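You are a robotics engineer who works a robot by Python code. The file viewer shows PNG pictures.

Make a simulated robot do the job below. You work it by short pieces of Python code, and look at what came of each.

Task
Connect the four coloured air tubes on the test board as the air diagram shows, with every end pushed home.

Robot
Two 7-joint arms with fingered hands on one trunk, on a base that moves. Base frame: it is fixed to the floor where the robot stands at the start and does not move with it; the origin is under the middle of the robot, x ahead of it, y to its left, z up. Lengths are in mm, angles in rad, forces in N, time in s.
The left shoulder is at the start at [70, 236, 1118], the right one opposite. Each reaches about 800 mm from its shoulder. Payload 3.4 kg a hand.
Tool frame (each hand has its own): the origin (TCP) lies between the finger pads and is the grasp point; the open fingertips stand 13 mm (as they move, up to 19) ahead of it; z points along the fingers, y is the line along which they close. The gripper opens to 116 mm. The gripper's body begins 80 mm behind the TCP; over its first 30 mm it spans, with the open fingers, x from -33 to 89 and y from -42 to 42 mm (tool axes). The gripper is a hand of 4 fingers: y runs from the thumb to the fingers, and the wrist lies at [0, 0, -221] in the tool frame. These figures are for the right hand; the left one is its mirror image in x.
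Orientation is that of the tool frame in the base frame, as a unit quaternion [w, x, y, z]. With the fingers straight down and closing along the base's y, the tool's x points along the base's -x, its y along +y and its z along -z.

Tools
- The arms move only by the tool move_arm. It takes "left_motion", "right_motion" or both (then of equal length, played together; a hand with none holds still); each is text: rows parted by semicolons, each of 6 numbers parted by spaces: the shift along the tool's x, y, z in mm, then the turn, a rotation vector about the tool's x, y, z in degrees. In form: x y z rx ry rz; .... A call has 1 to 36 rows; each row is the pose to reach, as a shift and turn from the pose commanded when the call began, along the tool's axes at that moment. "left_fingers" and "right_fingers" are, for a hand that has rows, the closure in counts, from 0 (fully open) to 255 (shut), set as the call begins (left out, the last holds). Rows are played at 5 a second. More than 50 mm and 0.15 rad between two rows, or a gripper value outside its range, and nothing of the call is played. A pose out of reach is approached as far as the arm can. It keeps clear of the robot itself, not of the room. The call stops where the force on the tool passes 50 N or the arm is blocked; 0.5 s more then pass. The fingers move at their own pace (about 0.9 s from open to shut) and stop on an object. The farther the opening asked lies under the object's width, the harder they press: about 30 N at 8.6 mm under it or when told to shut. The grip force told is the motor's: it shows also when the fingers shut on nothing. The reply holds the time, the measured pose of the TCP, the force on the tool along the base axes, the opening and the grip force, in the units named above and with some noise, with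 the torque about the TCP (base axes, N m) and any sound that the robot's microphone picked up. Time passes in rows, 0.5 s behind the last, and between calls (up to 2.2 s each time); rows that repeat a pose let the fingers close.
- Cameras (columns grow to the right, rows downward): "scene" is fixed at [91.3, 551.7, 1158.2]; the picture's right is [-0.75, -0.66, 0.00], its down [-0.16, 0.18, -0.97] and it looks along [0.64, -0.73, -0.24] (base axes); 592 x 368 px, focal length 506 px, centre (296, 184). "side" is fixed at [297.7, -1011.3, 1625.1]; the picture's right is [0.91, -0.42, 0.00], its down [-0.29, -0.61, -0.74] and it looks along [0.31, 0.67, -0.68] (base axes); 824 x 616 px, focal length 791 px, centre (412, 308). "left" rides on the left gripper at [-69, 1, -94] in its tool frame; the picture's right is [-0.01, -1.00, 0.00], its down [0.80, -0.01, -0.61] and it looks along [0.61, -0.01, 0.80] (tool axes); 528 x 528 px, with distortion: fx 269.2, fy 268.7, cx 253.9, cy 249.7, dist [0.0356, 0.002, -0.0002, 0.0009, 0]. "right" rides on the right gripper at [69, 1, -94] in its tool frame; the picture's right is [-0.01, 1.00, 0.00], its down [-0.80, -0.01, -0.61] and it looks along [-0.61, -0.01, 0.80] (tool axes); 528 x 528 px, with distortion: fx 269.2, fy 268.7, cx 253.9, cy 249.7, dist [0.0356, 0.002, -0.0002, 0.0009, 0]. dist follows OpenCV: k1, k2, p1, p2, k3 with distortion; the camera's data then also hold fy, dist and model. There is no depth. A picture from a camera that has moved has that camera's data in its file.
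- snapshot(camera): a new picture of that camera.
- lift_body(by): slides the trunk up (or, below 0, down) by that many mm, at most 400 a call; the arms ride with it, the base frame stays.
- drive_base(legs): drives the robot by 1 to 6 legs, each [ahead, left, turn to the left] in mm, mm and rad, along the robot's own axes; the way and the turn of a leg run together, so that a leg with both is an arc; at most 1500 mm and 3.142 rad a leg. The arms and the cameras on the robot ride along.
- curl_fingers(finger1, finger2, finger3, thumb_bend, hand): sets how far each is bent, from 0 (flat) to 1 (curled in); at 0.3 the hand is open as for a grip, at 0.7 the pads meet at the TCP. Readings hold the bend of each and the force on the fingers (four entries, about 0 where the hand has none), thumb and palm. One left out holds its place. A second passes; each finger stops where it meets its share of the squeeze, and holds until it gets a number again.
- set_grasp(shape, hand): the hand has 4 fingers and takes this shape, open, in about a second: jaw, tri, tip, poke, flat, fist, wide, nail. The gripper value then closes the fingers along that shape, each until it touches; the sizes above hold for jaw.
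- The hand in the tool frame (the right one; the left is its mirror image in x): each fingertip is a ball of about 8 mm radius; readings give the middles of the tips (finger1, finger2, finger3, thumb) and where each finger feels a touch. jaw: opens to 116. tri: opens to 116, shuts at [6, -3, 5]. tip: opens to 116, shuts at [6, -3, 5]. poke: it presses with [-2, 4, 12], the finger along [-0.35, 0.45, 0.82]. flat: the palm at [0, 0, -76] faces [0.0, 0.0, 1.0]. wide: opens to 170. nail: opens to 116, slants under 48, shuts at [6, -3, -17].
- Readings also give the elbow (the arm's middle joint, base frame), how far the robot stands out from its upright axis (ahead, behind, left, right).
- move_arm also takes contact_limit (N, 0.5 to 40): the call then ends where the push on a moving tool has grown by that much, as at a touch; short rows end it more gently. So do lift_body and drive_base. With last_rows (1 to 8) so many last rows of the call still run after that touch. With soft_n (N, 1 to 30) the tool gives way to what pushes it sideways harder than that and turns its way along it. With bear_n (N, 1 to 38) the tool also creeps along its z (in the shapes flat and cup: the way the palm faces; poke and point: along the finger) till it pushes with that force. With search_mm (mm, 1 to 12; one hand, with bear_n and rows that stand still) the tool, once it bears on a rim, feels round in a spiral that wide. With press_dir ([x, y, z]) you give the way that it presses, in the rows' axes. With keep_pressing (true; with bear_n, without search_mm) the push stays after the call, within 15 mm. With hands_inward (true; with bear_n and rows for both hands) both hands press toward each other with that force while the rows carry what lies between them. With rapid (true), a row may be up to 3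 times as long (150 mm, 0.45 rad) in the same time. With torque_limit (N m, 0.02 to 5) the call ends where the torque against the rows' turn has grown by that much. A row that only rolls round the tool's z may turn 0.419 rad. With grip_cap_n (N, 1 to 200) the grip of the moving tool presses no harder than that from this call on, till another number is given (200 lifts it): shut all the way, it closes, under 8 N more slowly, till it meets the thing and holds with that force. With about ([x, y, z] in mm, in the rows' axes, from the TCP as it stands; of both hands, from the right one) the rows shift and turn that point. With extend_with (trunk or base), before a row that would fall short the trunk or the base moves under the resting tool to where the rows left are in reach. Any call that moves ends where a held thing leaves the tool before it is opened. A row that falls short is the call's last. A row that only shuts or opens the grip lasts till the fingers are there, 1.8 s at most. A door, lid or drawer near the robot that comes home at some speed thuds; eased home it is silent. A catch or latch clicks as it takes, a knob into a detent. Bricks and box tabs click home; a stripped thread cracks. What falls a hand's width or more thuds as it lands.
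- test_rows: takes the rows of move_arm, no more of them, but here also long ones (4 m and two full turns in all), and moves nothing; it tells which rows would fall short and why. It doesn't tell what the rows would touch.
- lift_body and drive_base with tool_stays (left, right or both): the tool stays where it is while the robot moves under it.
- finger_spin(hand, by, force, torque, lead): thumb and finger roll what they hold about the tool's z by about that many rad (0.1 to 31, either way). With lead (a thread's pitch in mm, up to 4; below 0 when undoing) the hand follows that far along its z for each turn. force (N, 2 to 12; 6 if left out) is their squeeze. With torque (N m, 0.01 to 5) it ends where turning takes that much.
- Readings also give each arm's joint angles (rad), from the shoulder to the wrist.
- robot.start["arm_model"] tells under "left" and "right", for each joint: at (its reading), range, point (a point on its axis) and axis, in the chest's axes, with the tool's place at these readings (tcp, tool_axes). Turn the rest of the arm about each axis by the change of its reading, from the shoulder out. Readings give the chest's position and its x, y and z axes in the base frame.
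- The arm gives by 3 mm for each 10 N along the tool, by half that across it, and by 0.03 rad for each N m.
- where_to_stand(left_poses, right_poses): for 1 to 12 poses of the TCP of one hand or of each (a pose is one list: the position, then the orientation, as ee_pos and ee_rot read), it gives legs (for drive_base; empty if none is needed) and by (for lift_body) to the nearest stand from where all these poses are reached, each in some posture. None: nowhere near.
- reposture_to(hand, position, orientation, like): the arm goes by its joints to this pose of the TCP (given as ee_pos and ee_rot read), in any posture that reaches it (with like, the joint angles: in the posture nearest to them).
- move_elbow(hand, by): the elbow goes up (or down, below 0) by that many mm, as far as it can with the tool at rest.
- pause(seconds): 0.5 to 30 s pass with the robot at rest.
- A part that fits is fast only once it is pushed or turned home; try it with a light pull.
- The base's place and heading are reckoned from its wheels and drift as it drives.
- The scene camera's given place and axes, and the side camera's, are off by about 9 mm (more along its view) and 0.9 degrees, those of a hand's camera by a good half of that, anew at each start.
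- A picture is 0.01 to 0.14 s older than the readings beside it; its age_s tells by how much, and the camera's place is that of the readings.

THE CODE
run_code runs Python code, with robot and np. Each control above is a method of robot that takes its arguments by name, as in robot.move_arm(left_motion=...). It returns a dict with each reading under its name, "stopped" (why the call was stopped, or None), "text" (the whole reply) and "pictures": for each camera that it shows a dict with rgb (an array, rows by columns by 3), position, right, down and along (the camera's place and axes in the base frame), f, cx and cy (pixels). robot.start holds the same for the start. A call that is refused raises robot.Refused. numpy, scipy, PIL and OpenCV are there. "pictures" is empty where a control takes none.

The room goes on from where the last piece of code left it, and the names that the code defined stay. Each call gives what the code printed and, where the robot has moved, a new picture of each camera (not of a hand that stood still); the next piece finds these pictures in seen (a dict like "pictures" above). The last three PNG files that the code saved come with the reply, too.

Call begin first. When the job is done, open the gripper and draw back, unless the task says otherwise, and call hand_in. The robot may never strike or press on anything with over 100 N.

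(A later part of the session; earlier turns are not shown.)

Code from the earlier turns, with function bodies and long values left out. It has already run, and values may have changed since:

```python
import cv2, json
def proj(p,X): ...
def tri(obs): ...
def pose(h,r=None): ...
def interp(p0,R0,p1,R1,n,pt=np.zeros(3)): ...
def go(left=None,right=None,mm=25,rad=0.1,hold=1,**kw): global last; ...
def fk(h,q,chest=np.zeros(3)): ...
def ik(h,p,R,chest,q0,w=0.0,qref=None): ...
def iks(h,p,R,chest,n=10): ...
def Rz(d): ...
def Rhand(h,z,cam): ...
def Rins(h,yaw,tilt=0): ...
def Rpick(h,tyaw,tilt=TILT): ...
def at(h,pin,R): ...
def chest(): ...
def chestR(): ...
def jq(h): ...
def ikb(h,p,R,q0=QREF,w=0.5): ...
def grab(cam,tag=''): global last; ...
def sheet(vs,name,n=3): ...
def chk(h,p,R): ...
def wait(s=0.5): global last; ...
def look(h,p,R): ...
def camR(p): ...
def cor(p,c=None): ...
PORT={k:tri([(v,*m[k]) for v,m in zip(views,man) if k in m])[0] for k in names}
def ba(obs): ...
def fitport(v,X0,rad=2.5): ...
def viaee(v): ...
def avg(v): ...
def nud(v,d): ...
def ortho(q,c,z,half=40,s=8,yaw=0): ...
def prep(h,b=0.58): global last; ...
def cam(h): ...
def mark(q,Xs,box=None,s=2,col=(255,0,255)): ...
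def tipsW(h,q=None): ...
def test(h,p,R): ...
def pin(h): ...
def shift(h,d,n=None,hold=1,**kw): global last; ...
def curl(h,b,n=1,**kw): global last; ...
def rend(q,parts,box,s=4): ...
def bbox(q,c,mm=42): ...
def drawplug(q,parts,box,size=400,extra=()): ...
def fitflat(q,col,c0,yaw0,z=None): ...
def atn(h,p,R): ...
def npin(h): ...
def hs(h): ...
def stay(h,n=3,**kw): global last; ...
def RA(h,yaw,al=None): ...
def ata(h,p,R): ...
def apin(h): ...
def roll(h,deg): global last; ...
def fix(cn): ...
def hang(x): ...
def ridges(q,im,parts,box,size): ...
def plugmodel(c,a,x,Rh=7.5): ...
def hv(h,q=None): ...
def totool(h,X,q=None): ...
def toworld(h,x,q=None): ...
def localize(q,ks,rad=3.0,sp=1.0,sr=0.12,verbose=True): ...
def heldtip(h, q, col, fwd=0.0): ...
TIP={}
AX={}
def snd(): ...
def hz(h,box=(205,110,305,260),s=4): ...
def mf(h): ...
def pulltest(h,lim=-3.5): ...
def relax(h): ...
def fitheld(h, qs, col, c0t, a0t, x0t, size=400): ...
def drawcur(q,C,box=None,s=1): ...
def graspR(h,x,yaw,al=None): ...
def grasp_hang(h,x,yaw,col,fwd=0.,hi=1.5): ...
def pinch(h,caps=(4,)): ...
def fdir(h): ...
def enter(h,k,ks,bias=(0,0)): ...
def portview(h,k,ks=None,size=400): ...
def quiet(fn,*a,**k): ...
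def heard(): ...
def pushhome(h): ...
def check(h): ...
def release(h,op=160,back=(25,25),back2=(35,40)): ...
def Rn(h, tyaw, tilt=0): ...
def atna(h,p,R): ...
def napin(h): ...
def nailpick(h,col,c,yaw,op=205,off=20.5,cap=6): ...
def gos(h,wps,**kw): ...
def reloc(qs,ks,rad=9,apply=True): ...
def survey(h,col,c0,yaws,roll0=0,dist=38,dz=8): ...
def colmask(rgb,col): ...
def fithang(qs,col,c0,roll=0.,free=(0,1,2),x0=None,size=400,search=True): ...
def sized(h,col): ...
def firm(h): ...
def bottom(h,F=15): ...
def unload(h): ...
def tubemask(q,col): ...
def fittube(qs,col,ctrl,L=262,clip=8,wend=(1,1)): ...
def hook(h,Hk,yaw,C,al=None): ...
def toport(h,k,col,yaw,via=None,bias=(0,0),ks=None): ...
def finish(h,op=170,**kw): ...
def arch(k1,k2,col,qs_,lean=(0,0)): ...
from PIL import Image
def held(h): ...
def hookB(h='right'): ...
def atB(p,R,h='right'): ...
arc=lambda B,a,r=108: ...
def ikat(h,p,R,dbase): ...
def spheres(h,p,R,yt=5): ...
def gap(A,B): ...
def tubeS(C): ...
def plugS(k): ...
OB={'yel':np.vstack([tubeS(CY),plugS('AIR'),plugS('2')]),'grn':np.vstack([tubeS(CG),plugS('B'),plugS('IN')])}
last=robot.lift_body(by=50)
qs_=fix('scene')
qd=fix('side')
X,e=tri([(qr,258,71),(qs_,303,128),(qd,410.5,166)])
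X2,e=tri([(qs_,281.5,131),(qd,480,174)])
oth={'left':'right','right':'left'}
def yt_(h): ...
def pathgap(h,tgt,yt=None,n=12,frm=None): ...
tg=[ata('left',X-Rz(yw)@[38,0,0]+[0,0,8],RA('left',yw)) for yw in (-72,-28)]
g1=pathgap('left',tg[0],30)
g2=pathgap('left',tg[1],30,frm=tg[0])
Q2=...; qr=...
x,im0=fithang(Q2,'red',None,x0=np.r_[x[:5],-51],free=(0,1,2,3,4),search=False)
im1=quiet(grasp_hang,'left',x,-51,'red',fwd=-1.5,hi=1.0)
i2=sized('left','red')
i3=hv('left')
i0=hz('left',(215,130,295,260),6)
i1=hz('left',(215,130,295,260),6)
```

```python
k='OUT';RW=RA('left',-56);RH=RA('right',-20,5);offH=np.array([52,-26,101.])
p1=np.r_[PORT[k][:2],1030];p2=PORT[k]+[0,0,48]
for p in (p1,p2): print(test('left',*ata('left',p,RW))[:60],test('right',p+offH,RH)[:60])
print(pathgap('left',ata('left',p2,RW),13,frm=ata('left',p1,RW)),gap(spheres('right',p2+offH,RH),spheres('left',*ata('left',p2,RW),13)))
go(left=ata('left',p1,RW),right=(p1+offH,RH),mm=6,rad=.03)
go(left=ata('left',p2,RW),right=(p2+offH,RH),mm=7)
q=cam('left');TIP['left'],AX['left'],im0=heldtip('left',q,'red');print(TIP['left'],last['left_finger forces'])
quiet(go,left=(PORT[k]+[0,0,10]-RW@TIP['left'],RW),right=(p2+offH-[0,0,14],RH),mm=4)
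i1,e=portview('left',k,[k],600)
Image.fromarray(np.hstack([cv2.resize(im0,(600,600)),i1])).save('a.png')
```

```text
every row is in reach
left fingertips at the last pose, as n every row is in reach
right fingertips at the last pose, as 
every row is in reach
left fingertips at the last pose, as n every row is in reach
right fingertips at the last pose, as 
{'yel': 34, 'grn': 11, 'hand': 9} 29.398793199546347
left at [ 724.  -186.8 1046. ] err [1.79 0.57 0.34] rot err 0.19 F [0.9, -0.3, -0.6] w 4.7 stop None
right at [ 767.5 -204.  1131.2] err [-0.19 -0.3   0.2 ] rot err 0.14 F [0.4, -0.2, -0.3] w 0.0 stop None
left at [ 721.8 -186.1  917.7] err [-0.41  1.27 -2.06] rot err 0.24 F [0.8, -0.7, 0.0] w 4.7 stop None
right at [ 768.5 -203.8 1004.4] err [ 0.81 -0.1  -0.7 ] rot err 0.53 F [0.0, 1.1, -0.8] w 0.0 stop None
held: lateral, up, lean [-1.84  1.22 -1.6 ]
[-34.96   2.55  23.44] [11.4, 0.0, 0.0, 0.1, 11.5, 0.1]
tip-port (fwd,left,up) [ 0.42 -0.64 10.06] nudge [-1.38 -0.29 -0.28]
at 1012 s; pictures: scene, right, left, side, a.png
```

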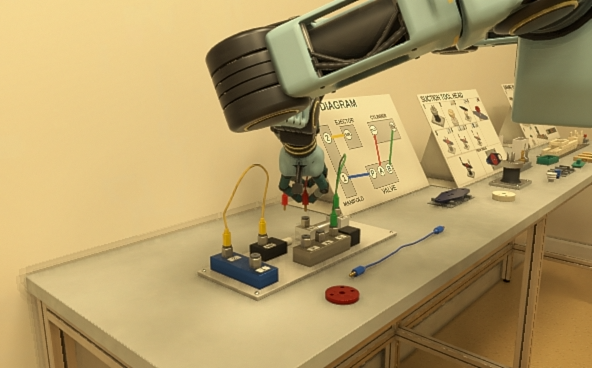

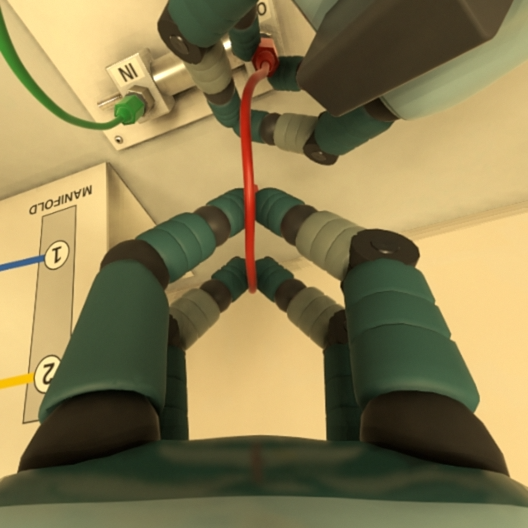

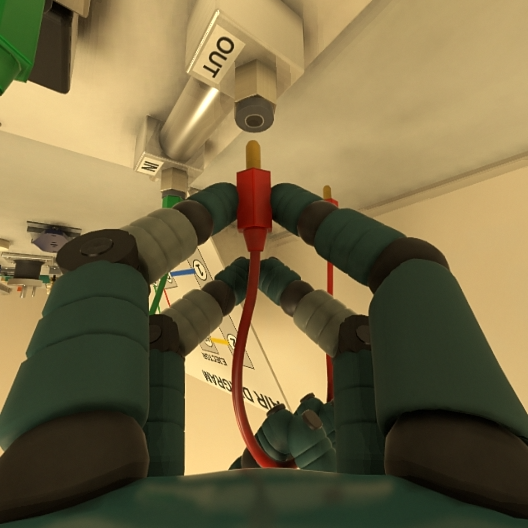

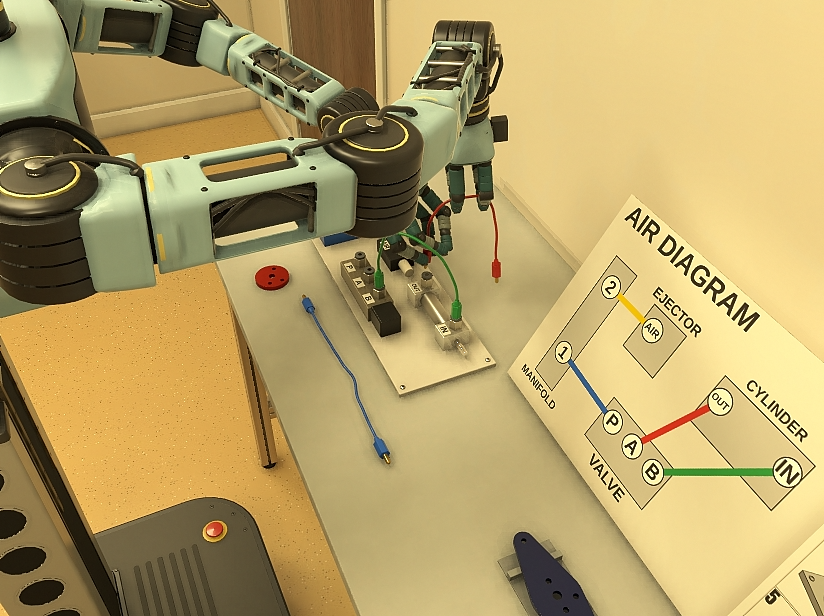

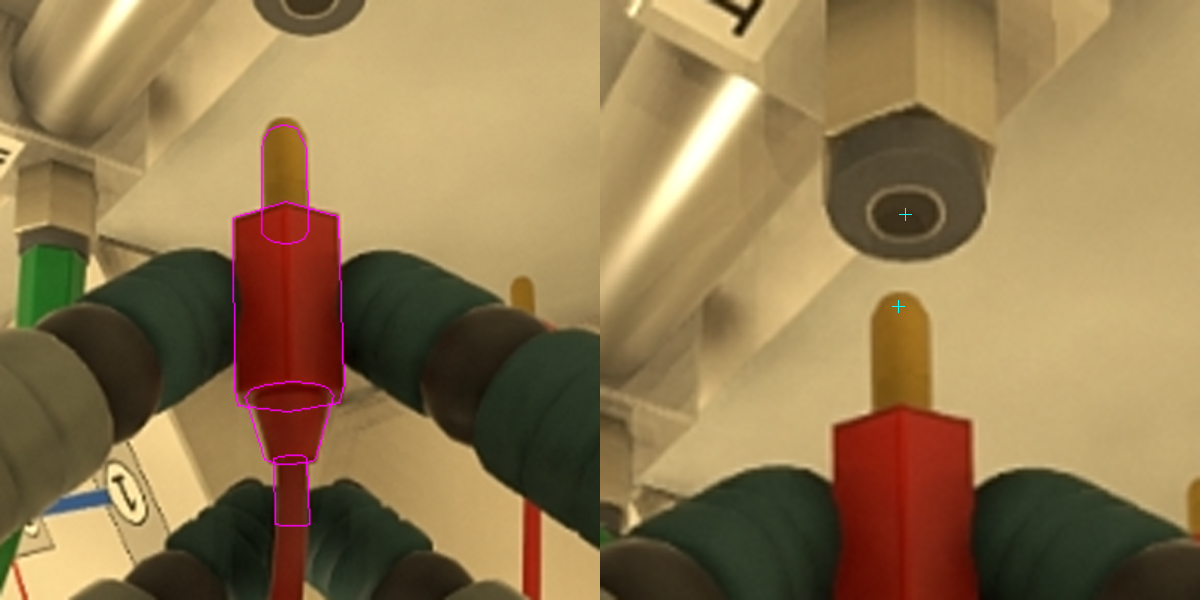

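```python
quiet(shift,'right',[0,0,-13],n=3)
im=enter('left','OUT',['OUT'],bias=(0.4,0))
Image.fromarray(im).save('a.png')
```

```text
tip-port (fwd,left,up) [ 0.31 -0.68 10.15] nudge [-1.4  -0.38 -0.2 ]
left pin [ 734.45 -200.83  910.77] F [0.1, 0.6, 0.0] M [0.01, 0.0, -0.01] w 4.7 fing [11.4, 0.0, 0.0, 0.0, 11.4, 0.0] stop None
tip-port (fwd,left,up) [-0.6   0.14  4.36] nudge [-0.62  0.36 -1.25]
left pin [ 734.25 -200.42  910.59] F [0.0, 0.7, 0.4] M [-0.01, 0.02, 0.01] w 4.7 fing [11.4, 0.1, 0.0, 0.1, 11.5, 0.1] stop None
left pin [ 735.25 -200.72  901.99] F [-1.0, -1.0, 1.7] M [-0.02, 0.02, -0.02] w 4.8 fing [12.1, 0.0, 0.0, 0.0, 11.3, 0.1] stop None
mean F [ 0.44 -1.37  1.57]
at 1020 s; pictures: scene, right, left, side, a.png
```

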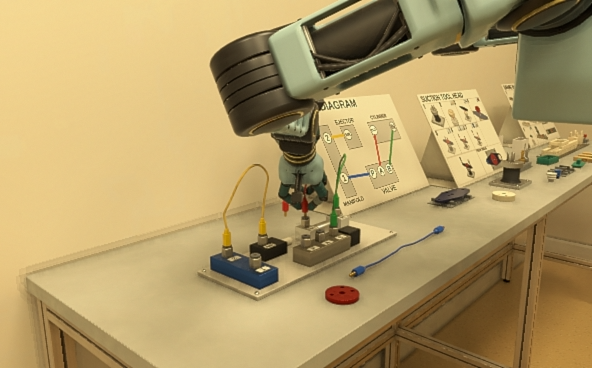

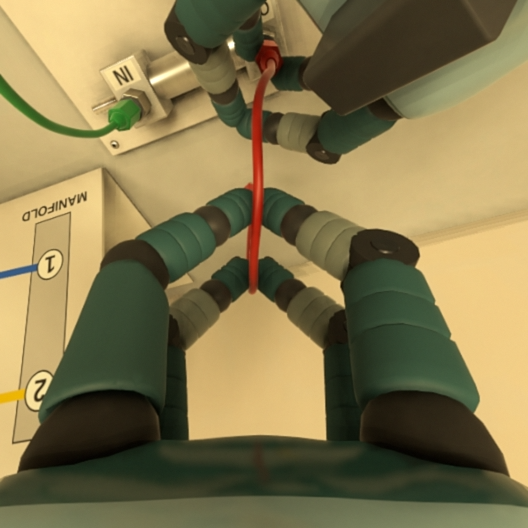

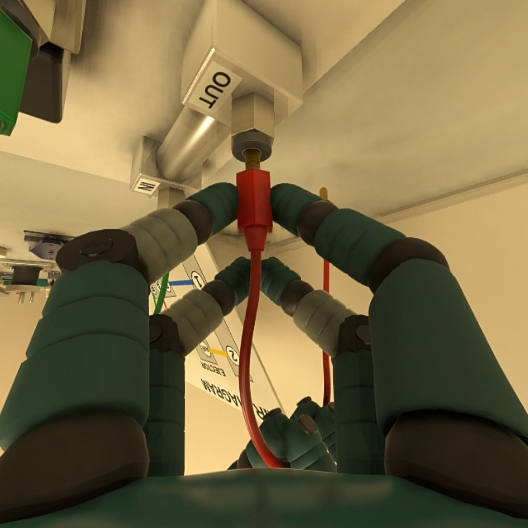

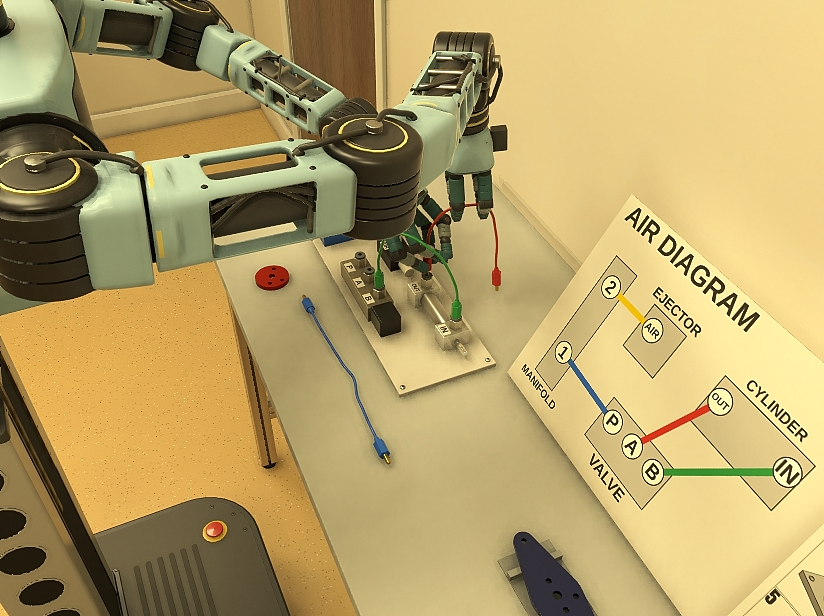

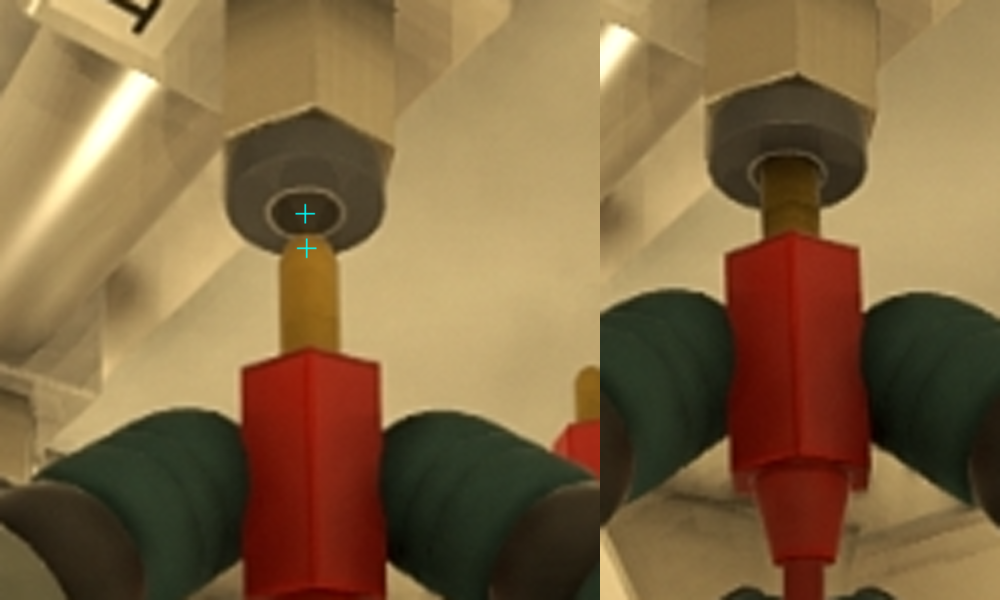

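```python
quiet(shift,'right',[0,0,-9],n=3)
quiet(stay,'left',3)
im=finish('left',185)
Image.fromarray(im).save('a.png')
```

```text
down 3.0 F [ 0.48 -1.24  3.91] z 874.9 fing 17.7 [] 
down 6.0 F [ 0.24 -1.47  3.98] z 871.7 fing 18.2 [] 
down 9.0 F [-0.58 -0.88  6.91] z 870.8 fing 18.5 [] 
down 12.0 F [-1.03 -1.74 11.61] z 869.2 fing 20.2 [] 
down 13.5 F [-0.79 -2.12  8.8 ] z 867.2 fing 20.1 [] 
down 15.0 F [ 0.19 -1.48  8.86] z 865.2 fing 18.8 ['heard: snap'] 
down 16.5 F [-0.01 -1.24 10.73] z 864.9 fing 19.0 [] 
down 18.0 F [ 0.29 -1.19 12.99] z 864.7 fing 19.0 [] 
down 19.5 F [-1.61 -0.3  16.91] z 864.6 fing 20.3 [] 
snap True
unloaded [-1.41 -0.2   0.17]
left pin [ 711.05 -168.54  909.96] F [-0.6, -0.7, -0.8] M [0.04, 0.0, 0.0] w 32.3 fing [0.0, 0.0, 0.1, 0.1, 0.0, 0.0] stop None
left pin [ 677.35 -116.14  936.86] F [0.4, -0.3, 0.5] M [0.01, -0.02, -0.02] w 32.3 fing [0.0, 0.0, 0.0, 0.1, 0.0, 0.0] stop None
at 1055 s; pictures: scene, right, left, side, a.png
```

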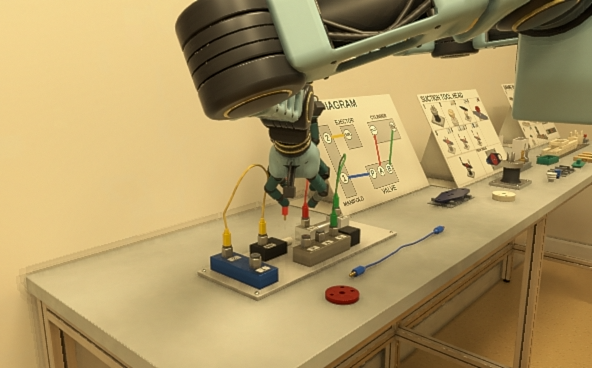

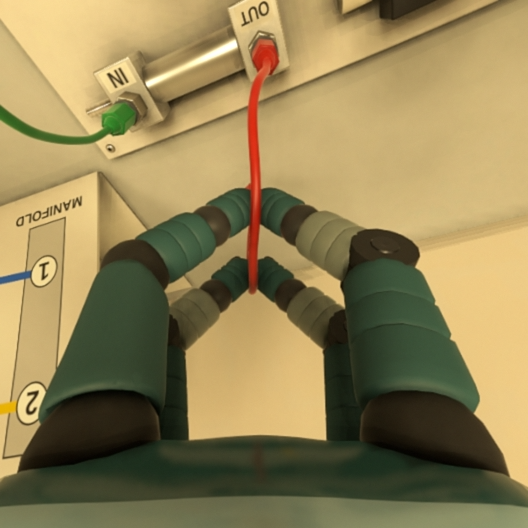

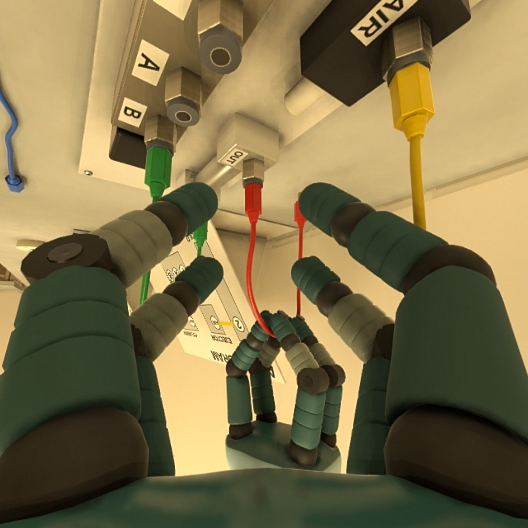

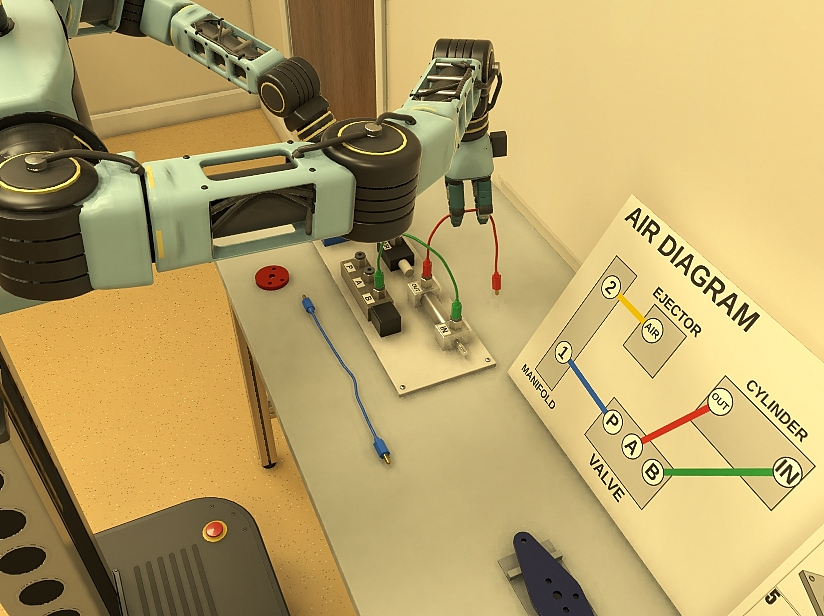

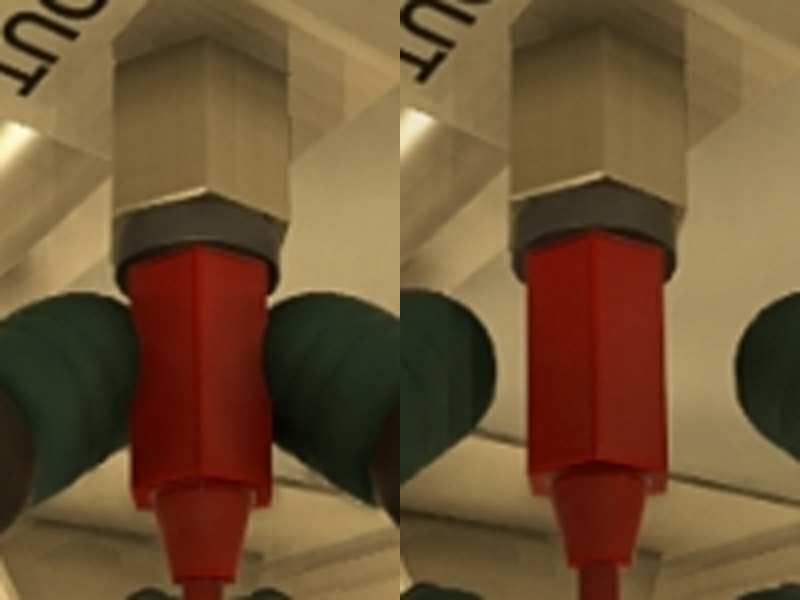

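```python
tgL=ata('left',(615,-45,935),RA('left',-56));print(pathgap('left',tgL));gos('left',[tgL],mm=12)
O_=PORT['OUT']
W=[ata('right',np.r_[(O_+Rz(ps)@[r,0,0])[:2],z],RA('right',ps,al)) for ps,r,z,al in [(0,26,970,20),(30,20,976,32),(60,12,983,38),(90,8,986,38),(110,15,986,36),(125,24,985,34)]]
f_=None
for w in W:
    print(pathgap('right',w,frm=f_),test('right',*w)[:45]);f_=w
ok=gos('right',W[:3],mm=6,rad=.04);wait(2);print(mf('right'))
qs_=fix('scene');qd=fix('side');ql=cam('left')
Image.fromarray(ql['rgb']).save('a.png')
```

```text
{'yel': -1, 'grn': 44, 'hand': 91}
left at [622.3 -55.  951. ] err [ 0.78 -0.33  0.34] rot err 0.38 F [0.5, 0.2, 0.4] w 32.4 stop None
{'yel': 91, 'grn': 51, 'hand': 105} every row is in reach
right fingertips at the
{'yel': 90, 'grn': 31, 'hand': 94} every row is in reach
right fingertips at the
{'yel': 93, 'grn': 29, 'hand': 95} every row is in reach
right fingertips at the
{'yel': 90, 'grn': 32, 'hand': 98} every row is in reach
right fingertips at the
{'yel': 83, 'grn': 37, 'hand': 88} every row is in reach
right fingertips at the
{'yel': 79, 'grn': 39, 'hand': 78} every row is in reach
right fingertips at the
right at [ 757.4 -177.6  982.6] err [-0.6   0.1   1.87] rot err 0.34 F [0.1, 0.4, -0.6] w 0.0 stop None
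right at [ 746.  -160.2  989.7] err [ 1.1   0.64 -0.18] rot err 0.29 F [0.0, 0.0, -0.6] w 0.0 stop None
right at [ 728.1 -157.1  995.8] err [ 0.31 -0.36 -2.44] rot err 0.15 F [-0.3, 0.5, -2.9] w 0.0 stop None
[-0.03 -0.29 -3.62]
at 1070 s; pictures: scene, right, left, side, a.png
```

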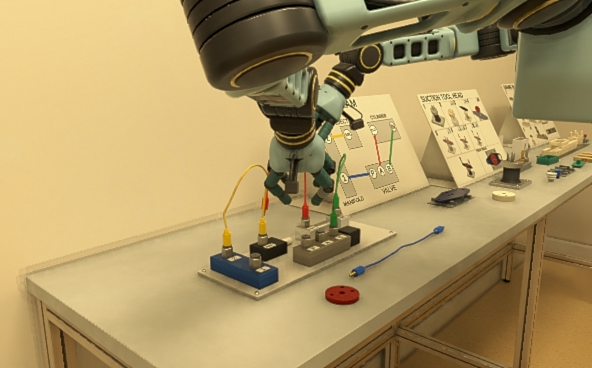

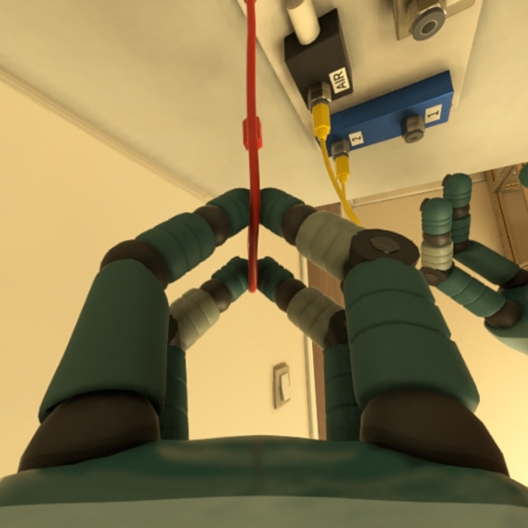

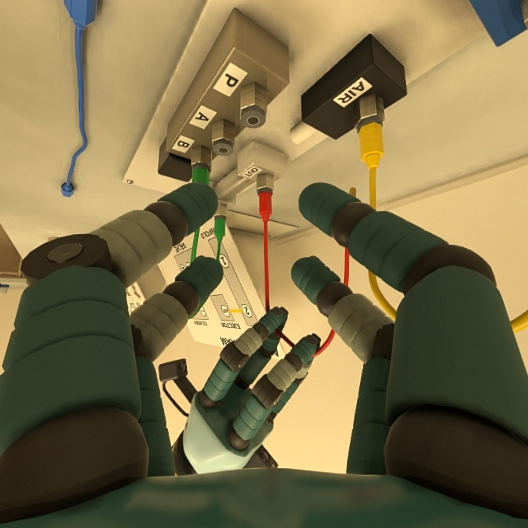

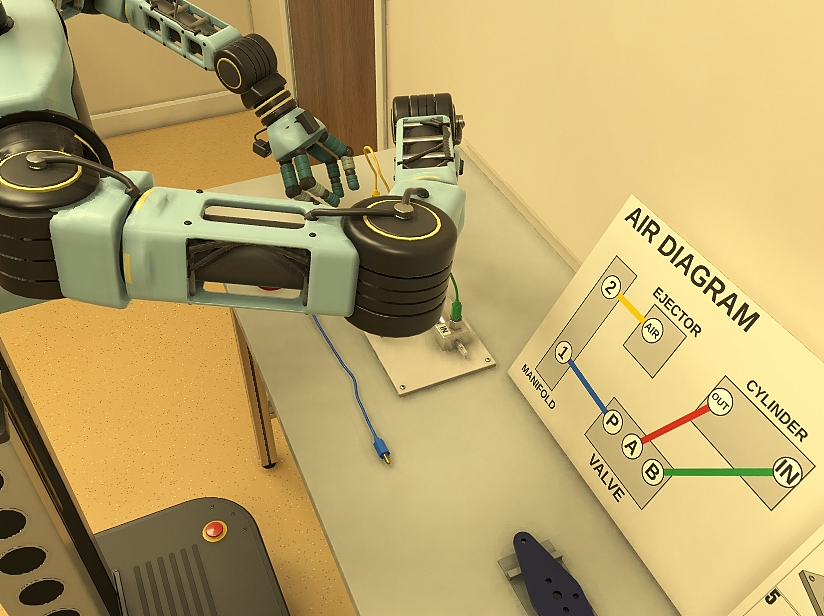

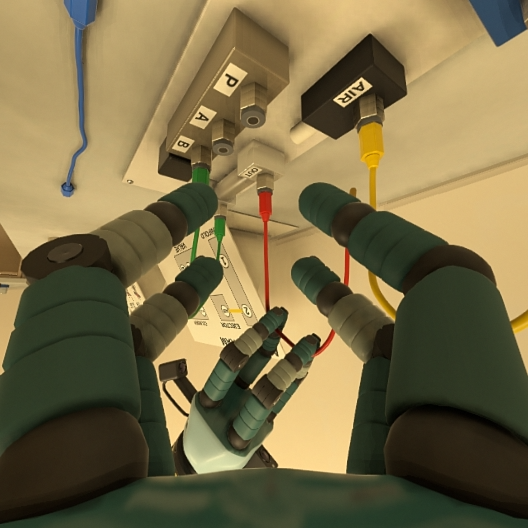

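```python
quiet(shift,'right',[0,0,-8],n=3);wait(2);print(mf('right'),apin('right'))
ql=cam('left');qr=cam('right');qs_=fix('scene')
Image.fromarray(np.hstack([drawplug(ql,[],bbox(ql,PORT['OUT']+[0,0,8],24),500),drawplug(qs_,[],bbox(qs_,PORT['OUT']+[0,0,8],24),500),cv2.resize(qr['rgb'],(500,500))])).save('a.png')
Image.fromarray(mark(qs_,[],(220,150,360,270),6)).save('b.png')
```

```text
[ 0.13  0.03 -0.24] [ 720.8  -167.67  975.15]
at 1075 s; pictures: scene, right, side, a.png, b.png
```

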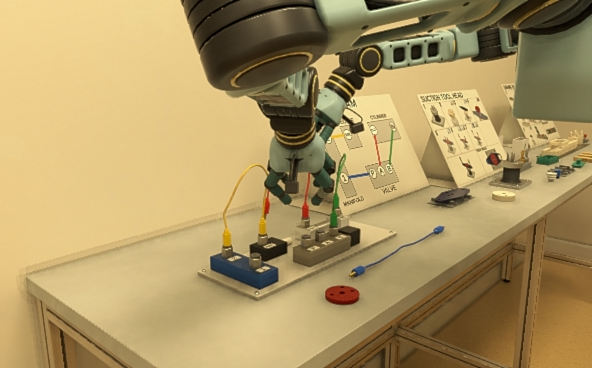

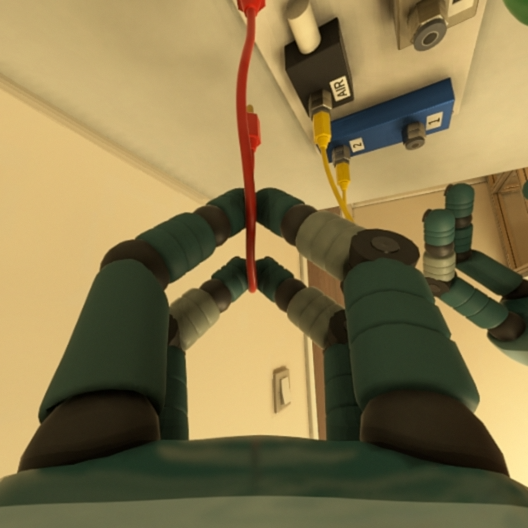

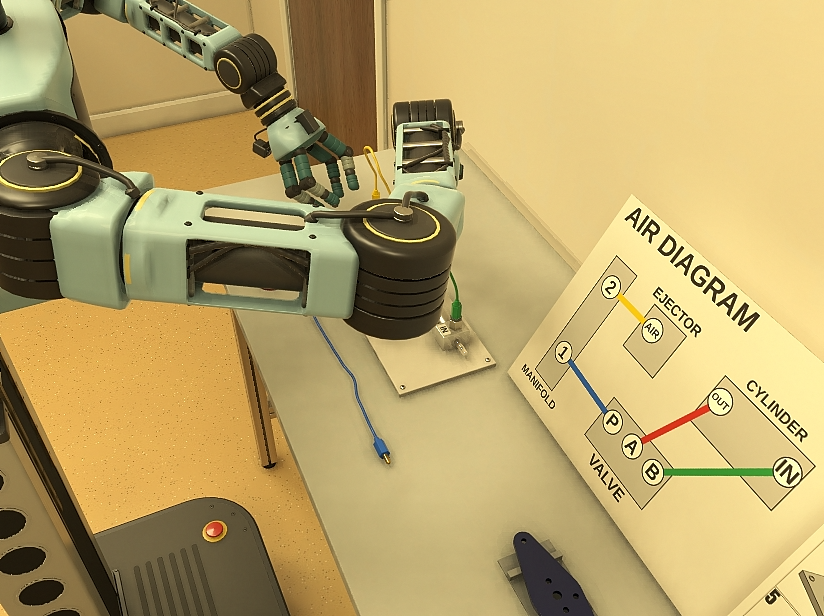

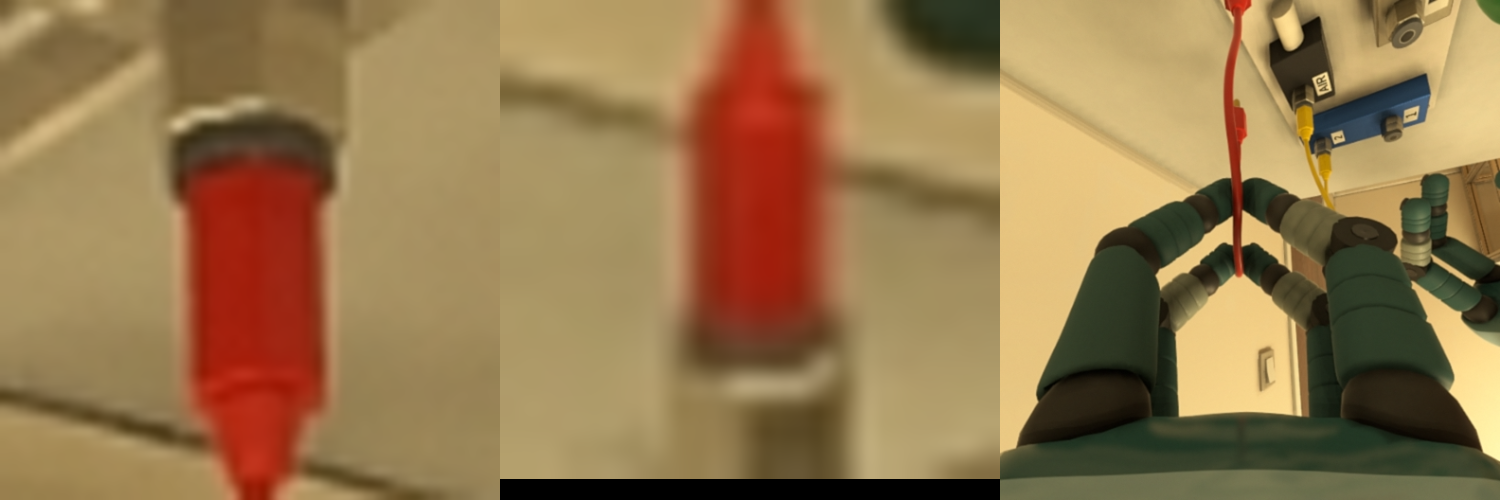

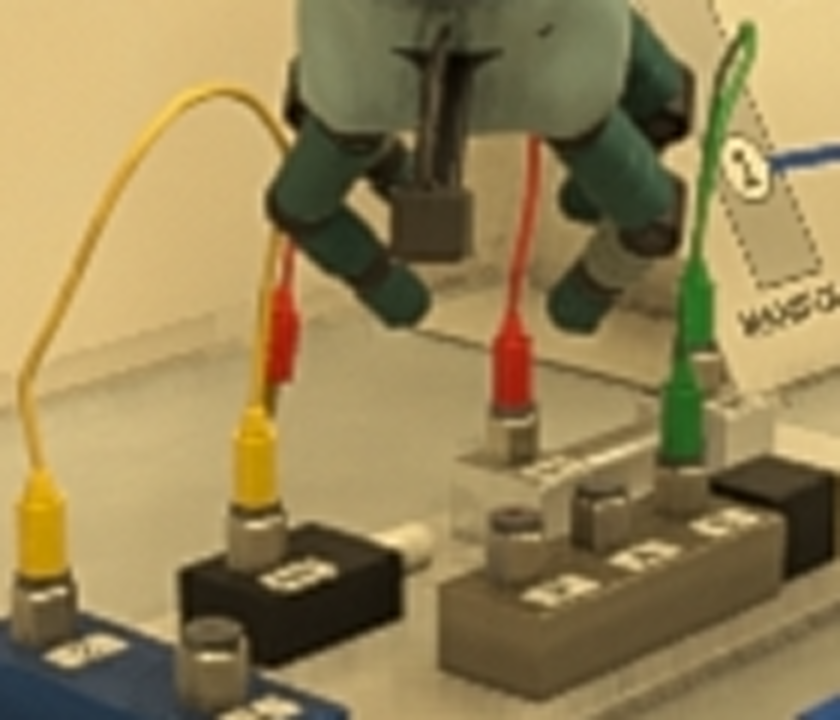

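```python
print(tri([(qs_,266.5,206),(qr,254,128)]))
W=[ata('right',np.r_[(O_+Rz(ps)@[r,0,0])[:2],z],RA('right',ps,al)) for ps,r,z,al in [(80,6,974,42),(100,8,974,42),(122,18,973,40)]]
f_=None
for w in W:
    print(pathgap('right',w,frm=f_),test('right',*w)[:100]);f_=w
for w in W:
    ok=quiet(gos,'right',[w],mm=5,rad=.03,hold=3);print(ok,apin('right'),mf('right'),jq('right'))
    if not ok or mf('right')[2]<-1.2: break
wait(10)
ql=cam('left');qr=cam('right');qs_=fix('scene')
Image.fromarray(np.hstack([ql['rgb'],qr['rgb']])).save('a.png')
```

```text
(array([ 755.69, -109.01,  886.01]), array([2.37, 2.37]))
{'yel': 89, 'grn': 23, 'hand': 100} every row is in reach
right fingertips at the last pose, as now bent (base frame): [[712.0, -171.0, 
{'yel': 88, 'grn': 25, 'hand': 94} every row is in reach
right fingertips at the last pose, as now bent (base frame): [[710.0, -171.0, 
{'yel': 81, 'grn': 26, 'hand': 83} every row is in reach
right fingertips at the last pose, as now bent (base frame): [[703.0, -165.0, 
True [ 717.08 -172.05  974.15] [-0.12 -0.24 -0.25] [ 1.33  0.56 -1.52  1.53  1.75 -0.83 -2.16]
True [ 713.63 -170.58  973.39] [-0.07 -0.03 -0.4 ] [ 1.28  0.44 -1.41  1.27  1.95 -1.11 -2.65]
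True [ 706.14 -162.12  972.81] [ 0.31 -0.04 -0.11] [ 1.07  0.1  -0.83  0.95  1.46 -1.68 -3.  ]
at 1097 s; pictures: scene, right, side, a.png
```

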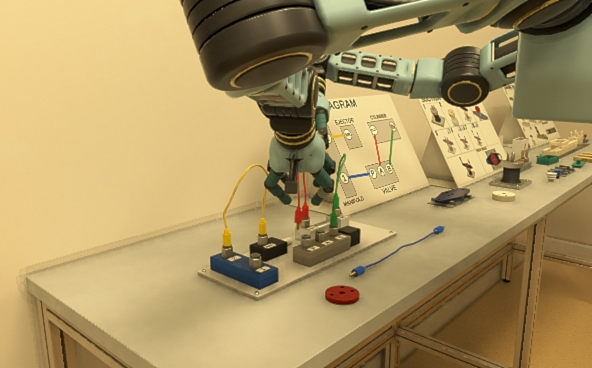

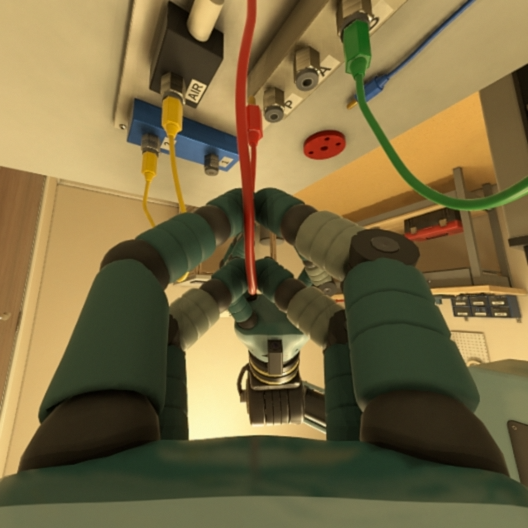

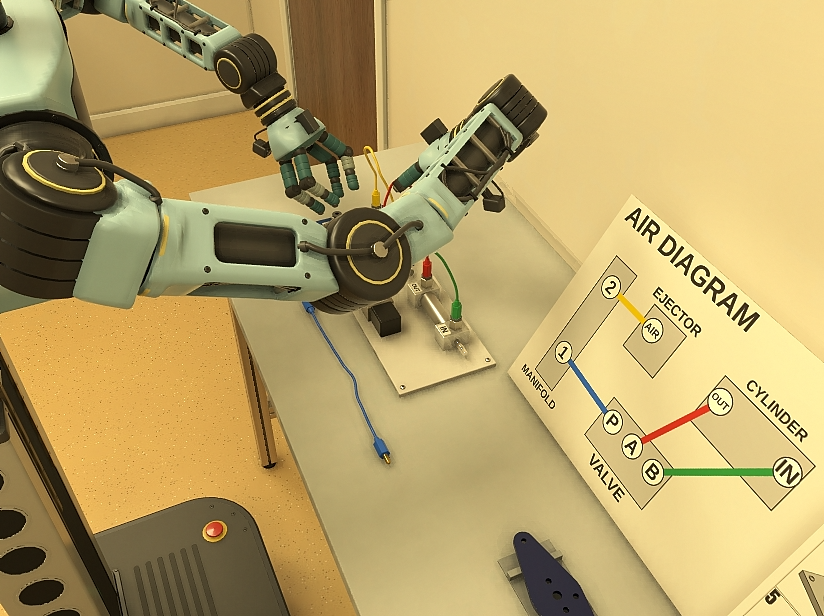

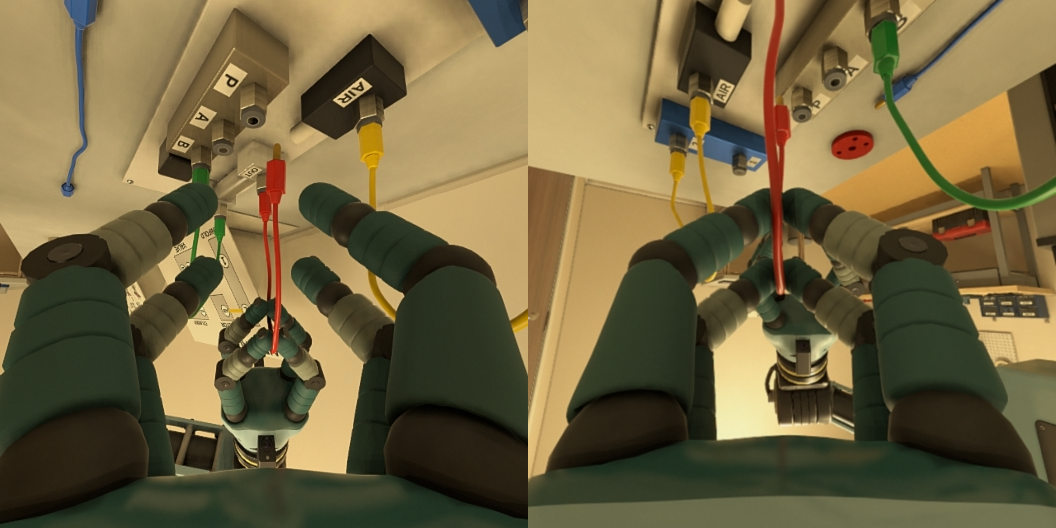

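```python
X,e=tri([(ql,276,177),(qr,254.5,121),(qs_,298,215)]);print(X,e)
OB['out']=plugS('OUT');OB['ports']=np.array([np.r_[PORT[k]+[0,0,-7],9.5] for k in ('P','A','1')])
for yw in (-70,-60,-50,-40,-30,-20,-10):
    tg=ata('left',X-Rz(yw)@[38,0,0]+[0,0,8],RA('left',yw))
    tg2=ata('left',X,RA('left',yw))
    print(yw,pathgap('left',tg,30,n=1),pathgap('left',tg2,24,n=1),'%.1f %.2f'%ikb('left',*tg,q0=jq('left'))[1:3])
```

```text
[ 673.79 -107.26  883.65] [2.64 1.67 3.36]
-70 {'yel': -10, 'grn': 55, 'out': 85, 'ports': 28, 'hand': 74} {'yel': -2, 'grn': 26, 'out': 46, 'ports': 22, 'hand': 46} 0.0 0.67
-60 {'yel': -8, 'grn': 50, 'out': 89, 'ports': 28, 'hand': 77} {'yel': 1, 'grn': 24, 'out': 51, 'ports': 22, 'hand': 49} 0.0 0.56
-50 {'yel': 2, 'grn': 45, 'out': 85, 'ports': 29, 'hand': 74} {'yel': 8, 'grn': 23, 'out': 47, 'ports': 21, 'hand': 46} 0.0 0.47
-40 {'yel': 12, 'grn': 39, 'out': 81, 'ports': 31, 'hand': 70} {'yel': 5, 'grn': 21, 'out': 43, 'ports': 22, 'hand': 42} 0.0 0.41
-30 {'yel': 20, 'grn': 32, 'out': 76, 'ports': 32, 'hand': 65} {'yel': 2, 'grn': 19, 'out': 40, 'ports': 23, 'hand': 38} 0.0 0.37
-20 {'yel': 28, 'grn': 25, 'out': 71, 'ports': 29, 'hand': 61} {'yel': 4, 'grn': 19, 'out': 39, 'ports': 25, 'hand': 34} 0.0 0.36
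-10 {'yel': 36, 'grn': 19, 'out': 66, 'ports': 27, 'hand': 56} {'yel': 10, 'grn': 13, 'out': 40, 'ports': 27, 'hand': 29} 0.0 0.38
at 1097 s; pictures: none, as the robot has not moved
```

```python
w=ata('right',(686,-168,970),RA('right',121,40));print(pathgap('right',w))
ok=quiet(gos,'right',[w],mm=3,rad=.03,hold=3);print(ok,apin('right'),mf('right'),jq('right'));wait(8)
X=X+np.array([-20,-6,-3])
for yw in (-65,-55,-45,-35,-20,-10):
    tg=ata('left',X-Rz(yw)@[38,0,0]+[0,0,8],RA('left',yw));tg2=ata('left',X,RA('left',yw))
    print(yw,pathgap('left',tg,30,n=1),pathgap('left',tg2,24,n=1),'%.1f %.2f'%ikb('left',*tg,q0=jq('left'))[1:3])
x,Q2,im=survey('left','red',X,[-58,-17]);Image.fromarray(im).save('a.png')
```

```text
{'yel': 81, 'grn': 13, 'out': 80, 'ports': 117, 'hand': 76}
True [ 687.52 -167.3   969.72] [-0.04 -0.11 -0.15] [ 1.    0.16 -0.83  1.1   1.47 -1.68 -2.95]
-65 {'yel': 7, 'grn': 49, 'out': 86, 'ports': 34, 'hand': 75} {'yel': 19, 'grn': 14, 'out': 48, 'ports': 17, 'hand': 47} 0.0 0.54
-55 {'yel': 16, 'grn': 44, 'out': 91, 'ports': 33, 'hand': 76} {'yel': 22, 'grn': 14, 'out': 52, 'ports': 16, 'hand': 48} 0.0 0.45
-45 {'yel': 26, 'grn': 39, 'out': 94, 'ports': 31, 'hand': 73} {'yel': 19, 'grn': 12, 'out': 56, 'ports': 15, 'hand': 45} 0.0 0.38
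-35 {'yel': 36, 'grn': 33, 'out': 90, 'ports': 30, 'hand': 69} {'yel': 19, 'grn': 11, 'out': 51, 'ports': 15, 'hand': 41} 0.0 0.33
-20 {'yel': 49, 'grn': 25, 'out': 83, 'ports': 29, 'hand': 62} {'yel': 24, 'grn': 7, 'out': 46, 'ports': 15, 'hand': 35} 0.0 0.31
-10 {'yel': 57, 'grn': 18, 'out': 77, 'ports': 30, 'hand': 57} {'yel': 30, 'grn': 7, 'out': 44, 'ports': 16, 'hand': 30} 0.0 0.33
plug [ 655.94 -110.08  879.7     7.84    3.74    0.  ] [ 0.74  0.79 -1.38  2.21  0.23 -1.25 -0.4 ]
at 1112 s; pictures: scene, right, left, side, a.png
```

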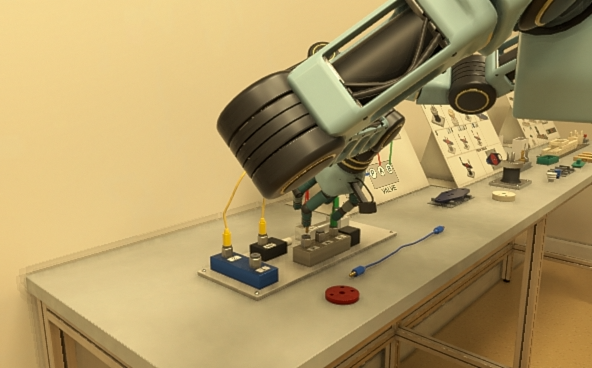

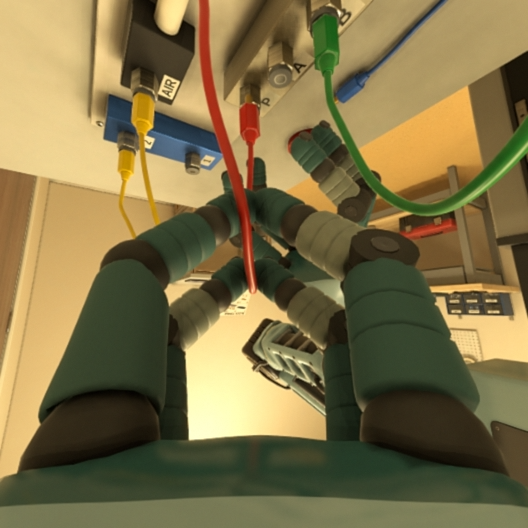

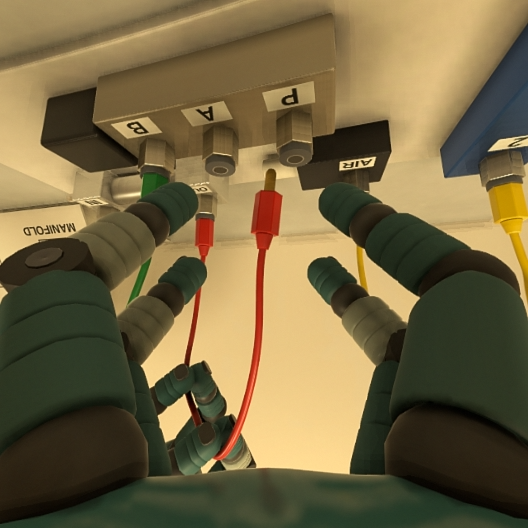

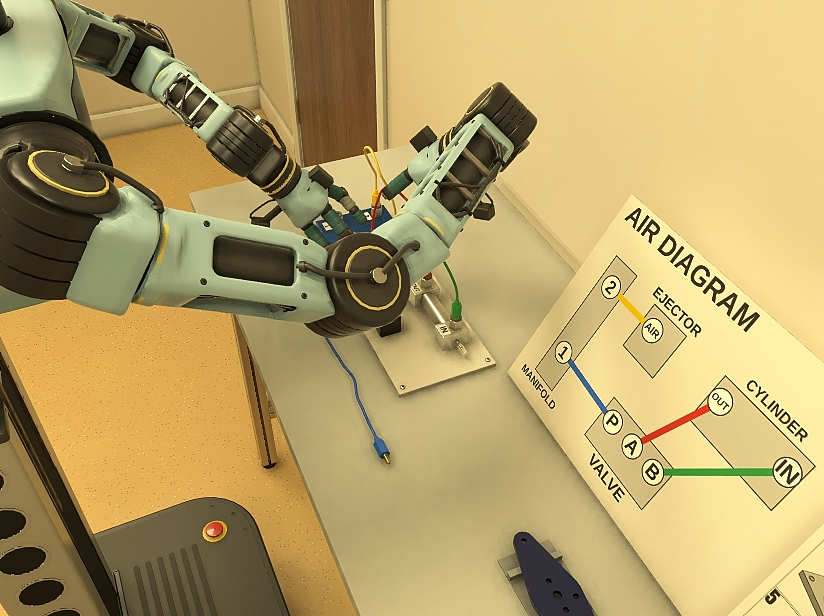

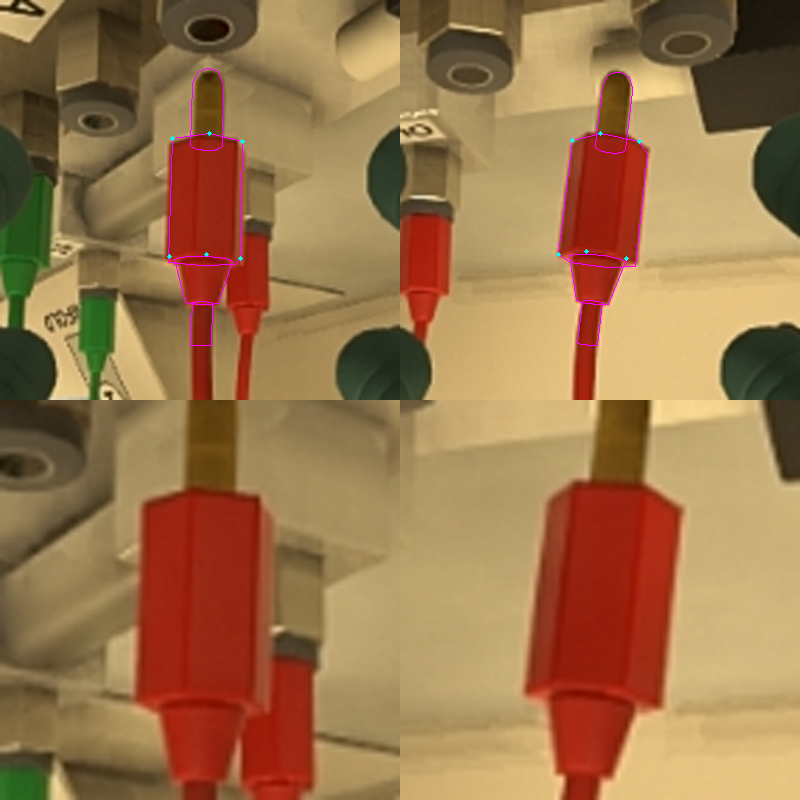

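```python
x,im0=fithang(Q2,'red',None,x0=np.r_[x[:5],-43],free=(0,1,2,3,4),search=False);print(x)
for i in range(3):
    q=cam('left');y,_=fithang([q],'red',None,x0=x,free=(0,1,2),search=False);print(proj(q,y[:3]))
Rg=graspR('left',x,-43);print(pathgap('left',ata('left',x[:3],Rg),24,n=1))
im1=quiet(grasp_hang,'left',x,-43,'red',fwd=-1.5,hi=1.0);print(apin('left')-x[:3],last['stopped'])
i2=sized('left','red')
Image.fromarray(np.hstack([cv2.resize(im1,(480,480)),i2])).save('a.png')
```

```text
[ 656.29 -110.3   879.57    7.52    3.09  -43.  ]
[266.36 213.46]
[266.4 213.5]
[266.44 213.48]
{'yel': 20, 'grn': 9, 'out': 50, 'ports': 13, 'hand': 32}
[-1.09  0.99 -0.13] None
size depth 0.1, along 0.2, side -0.3
at 1118 s; pictures: scene, left, side, a.png
```

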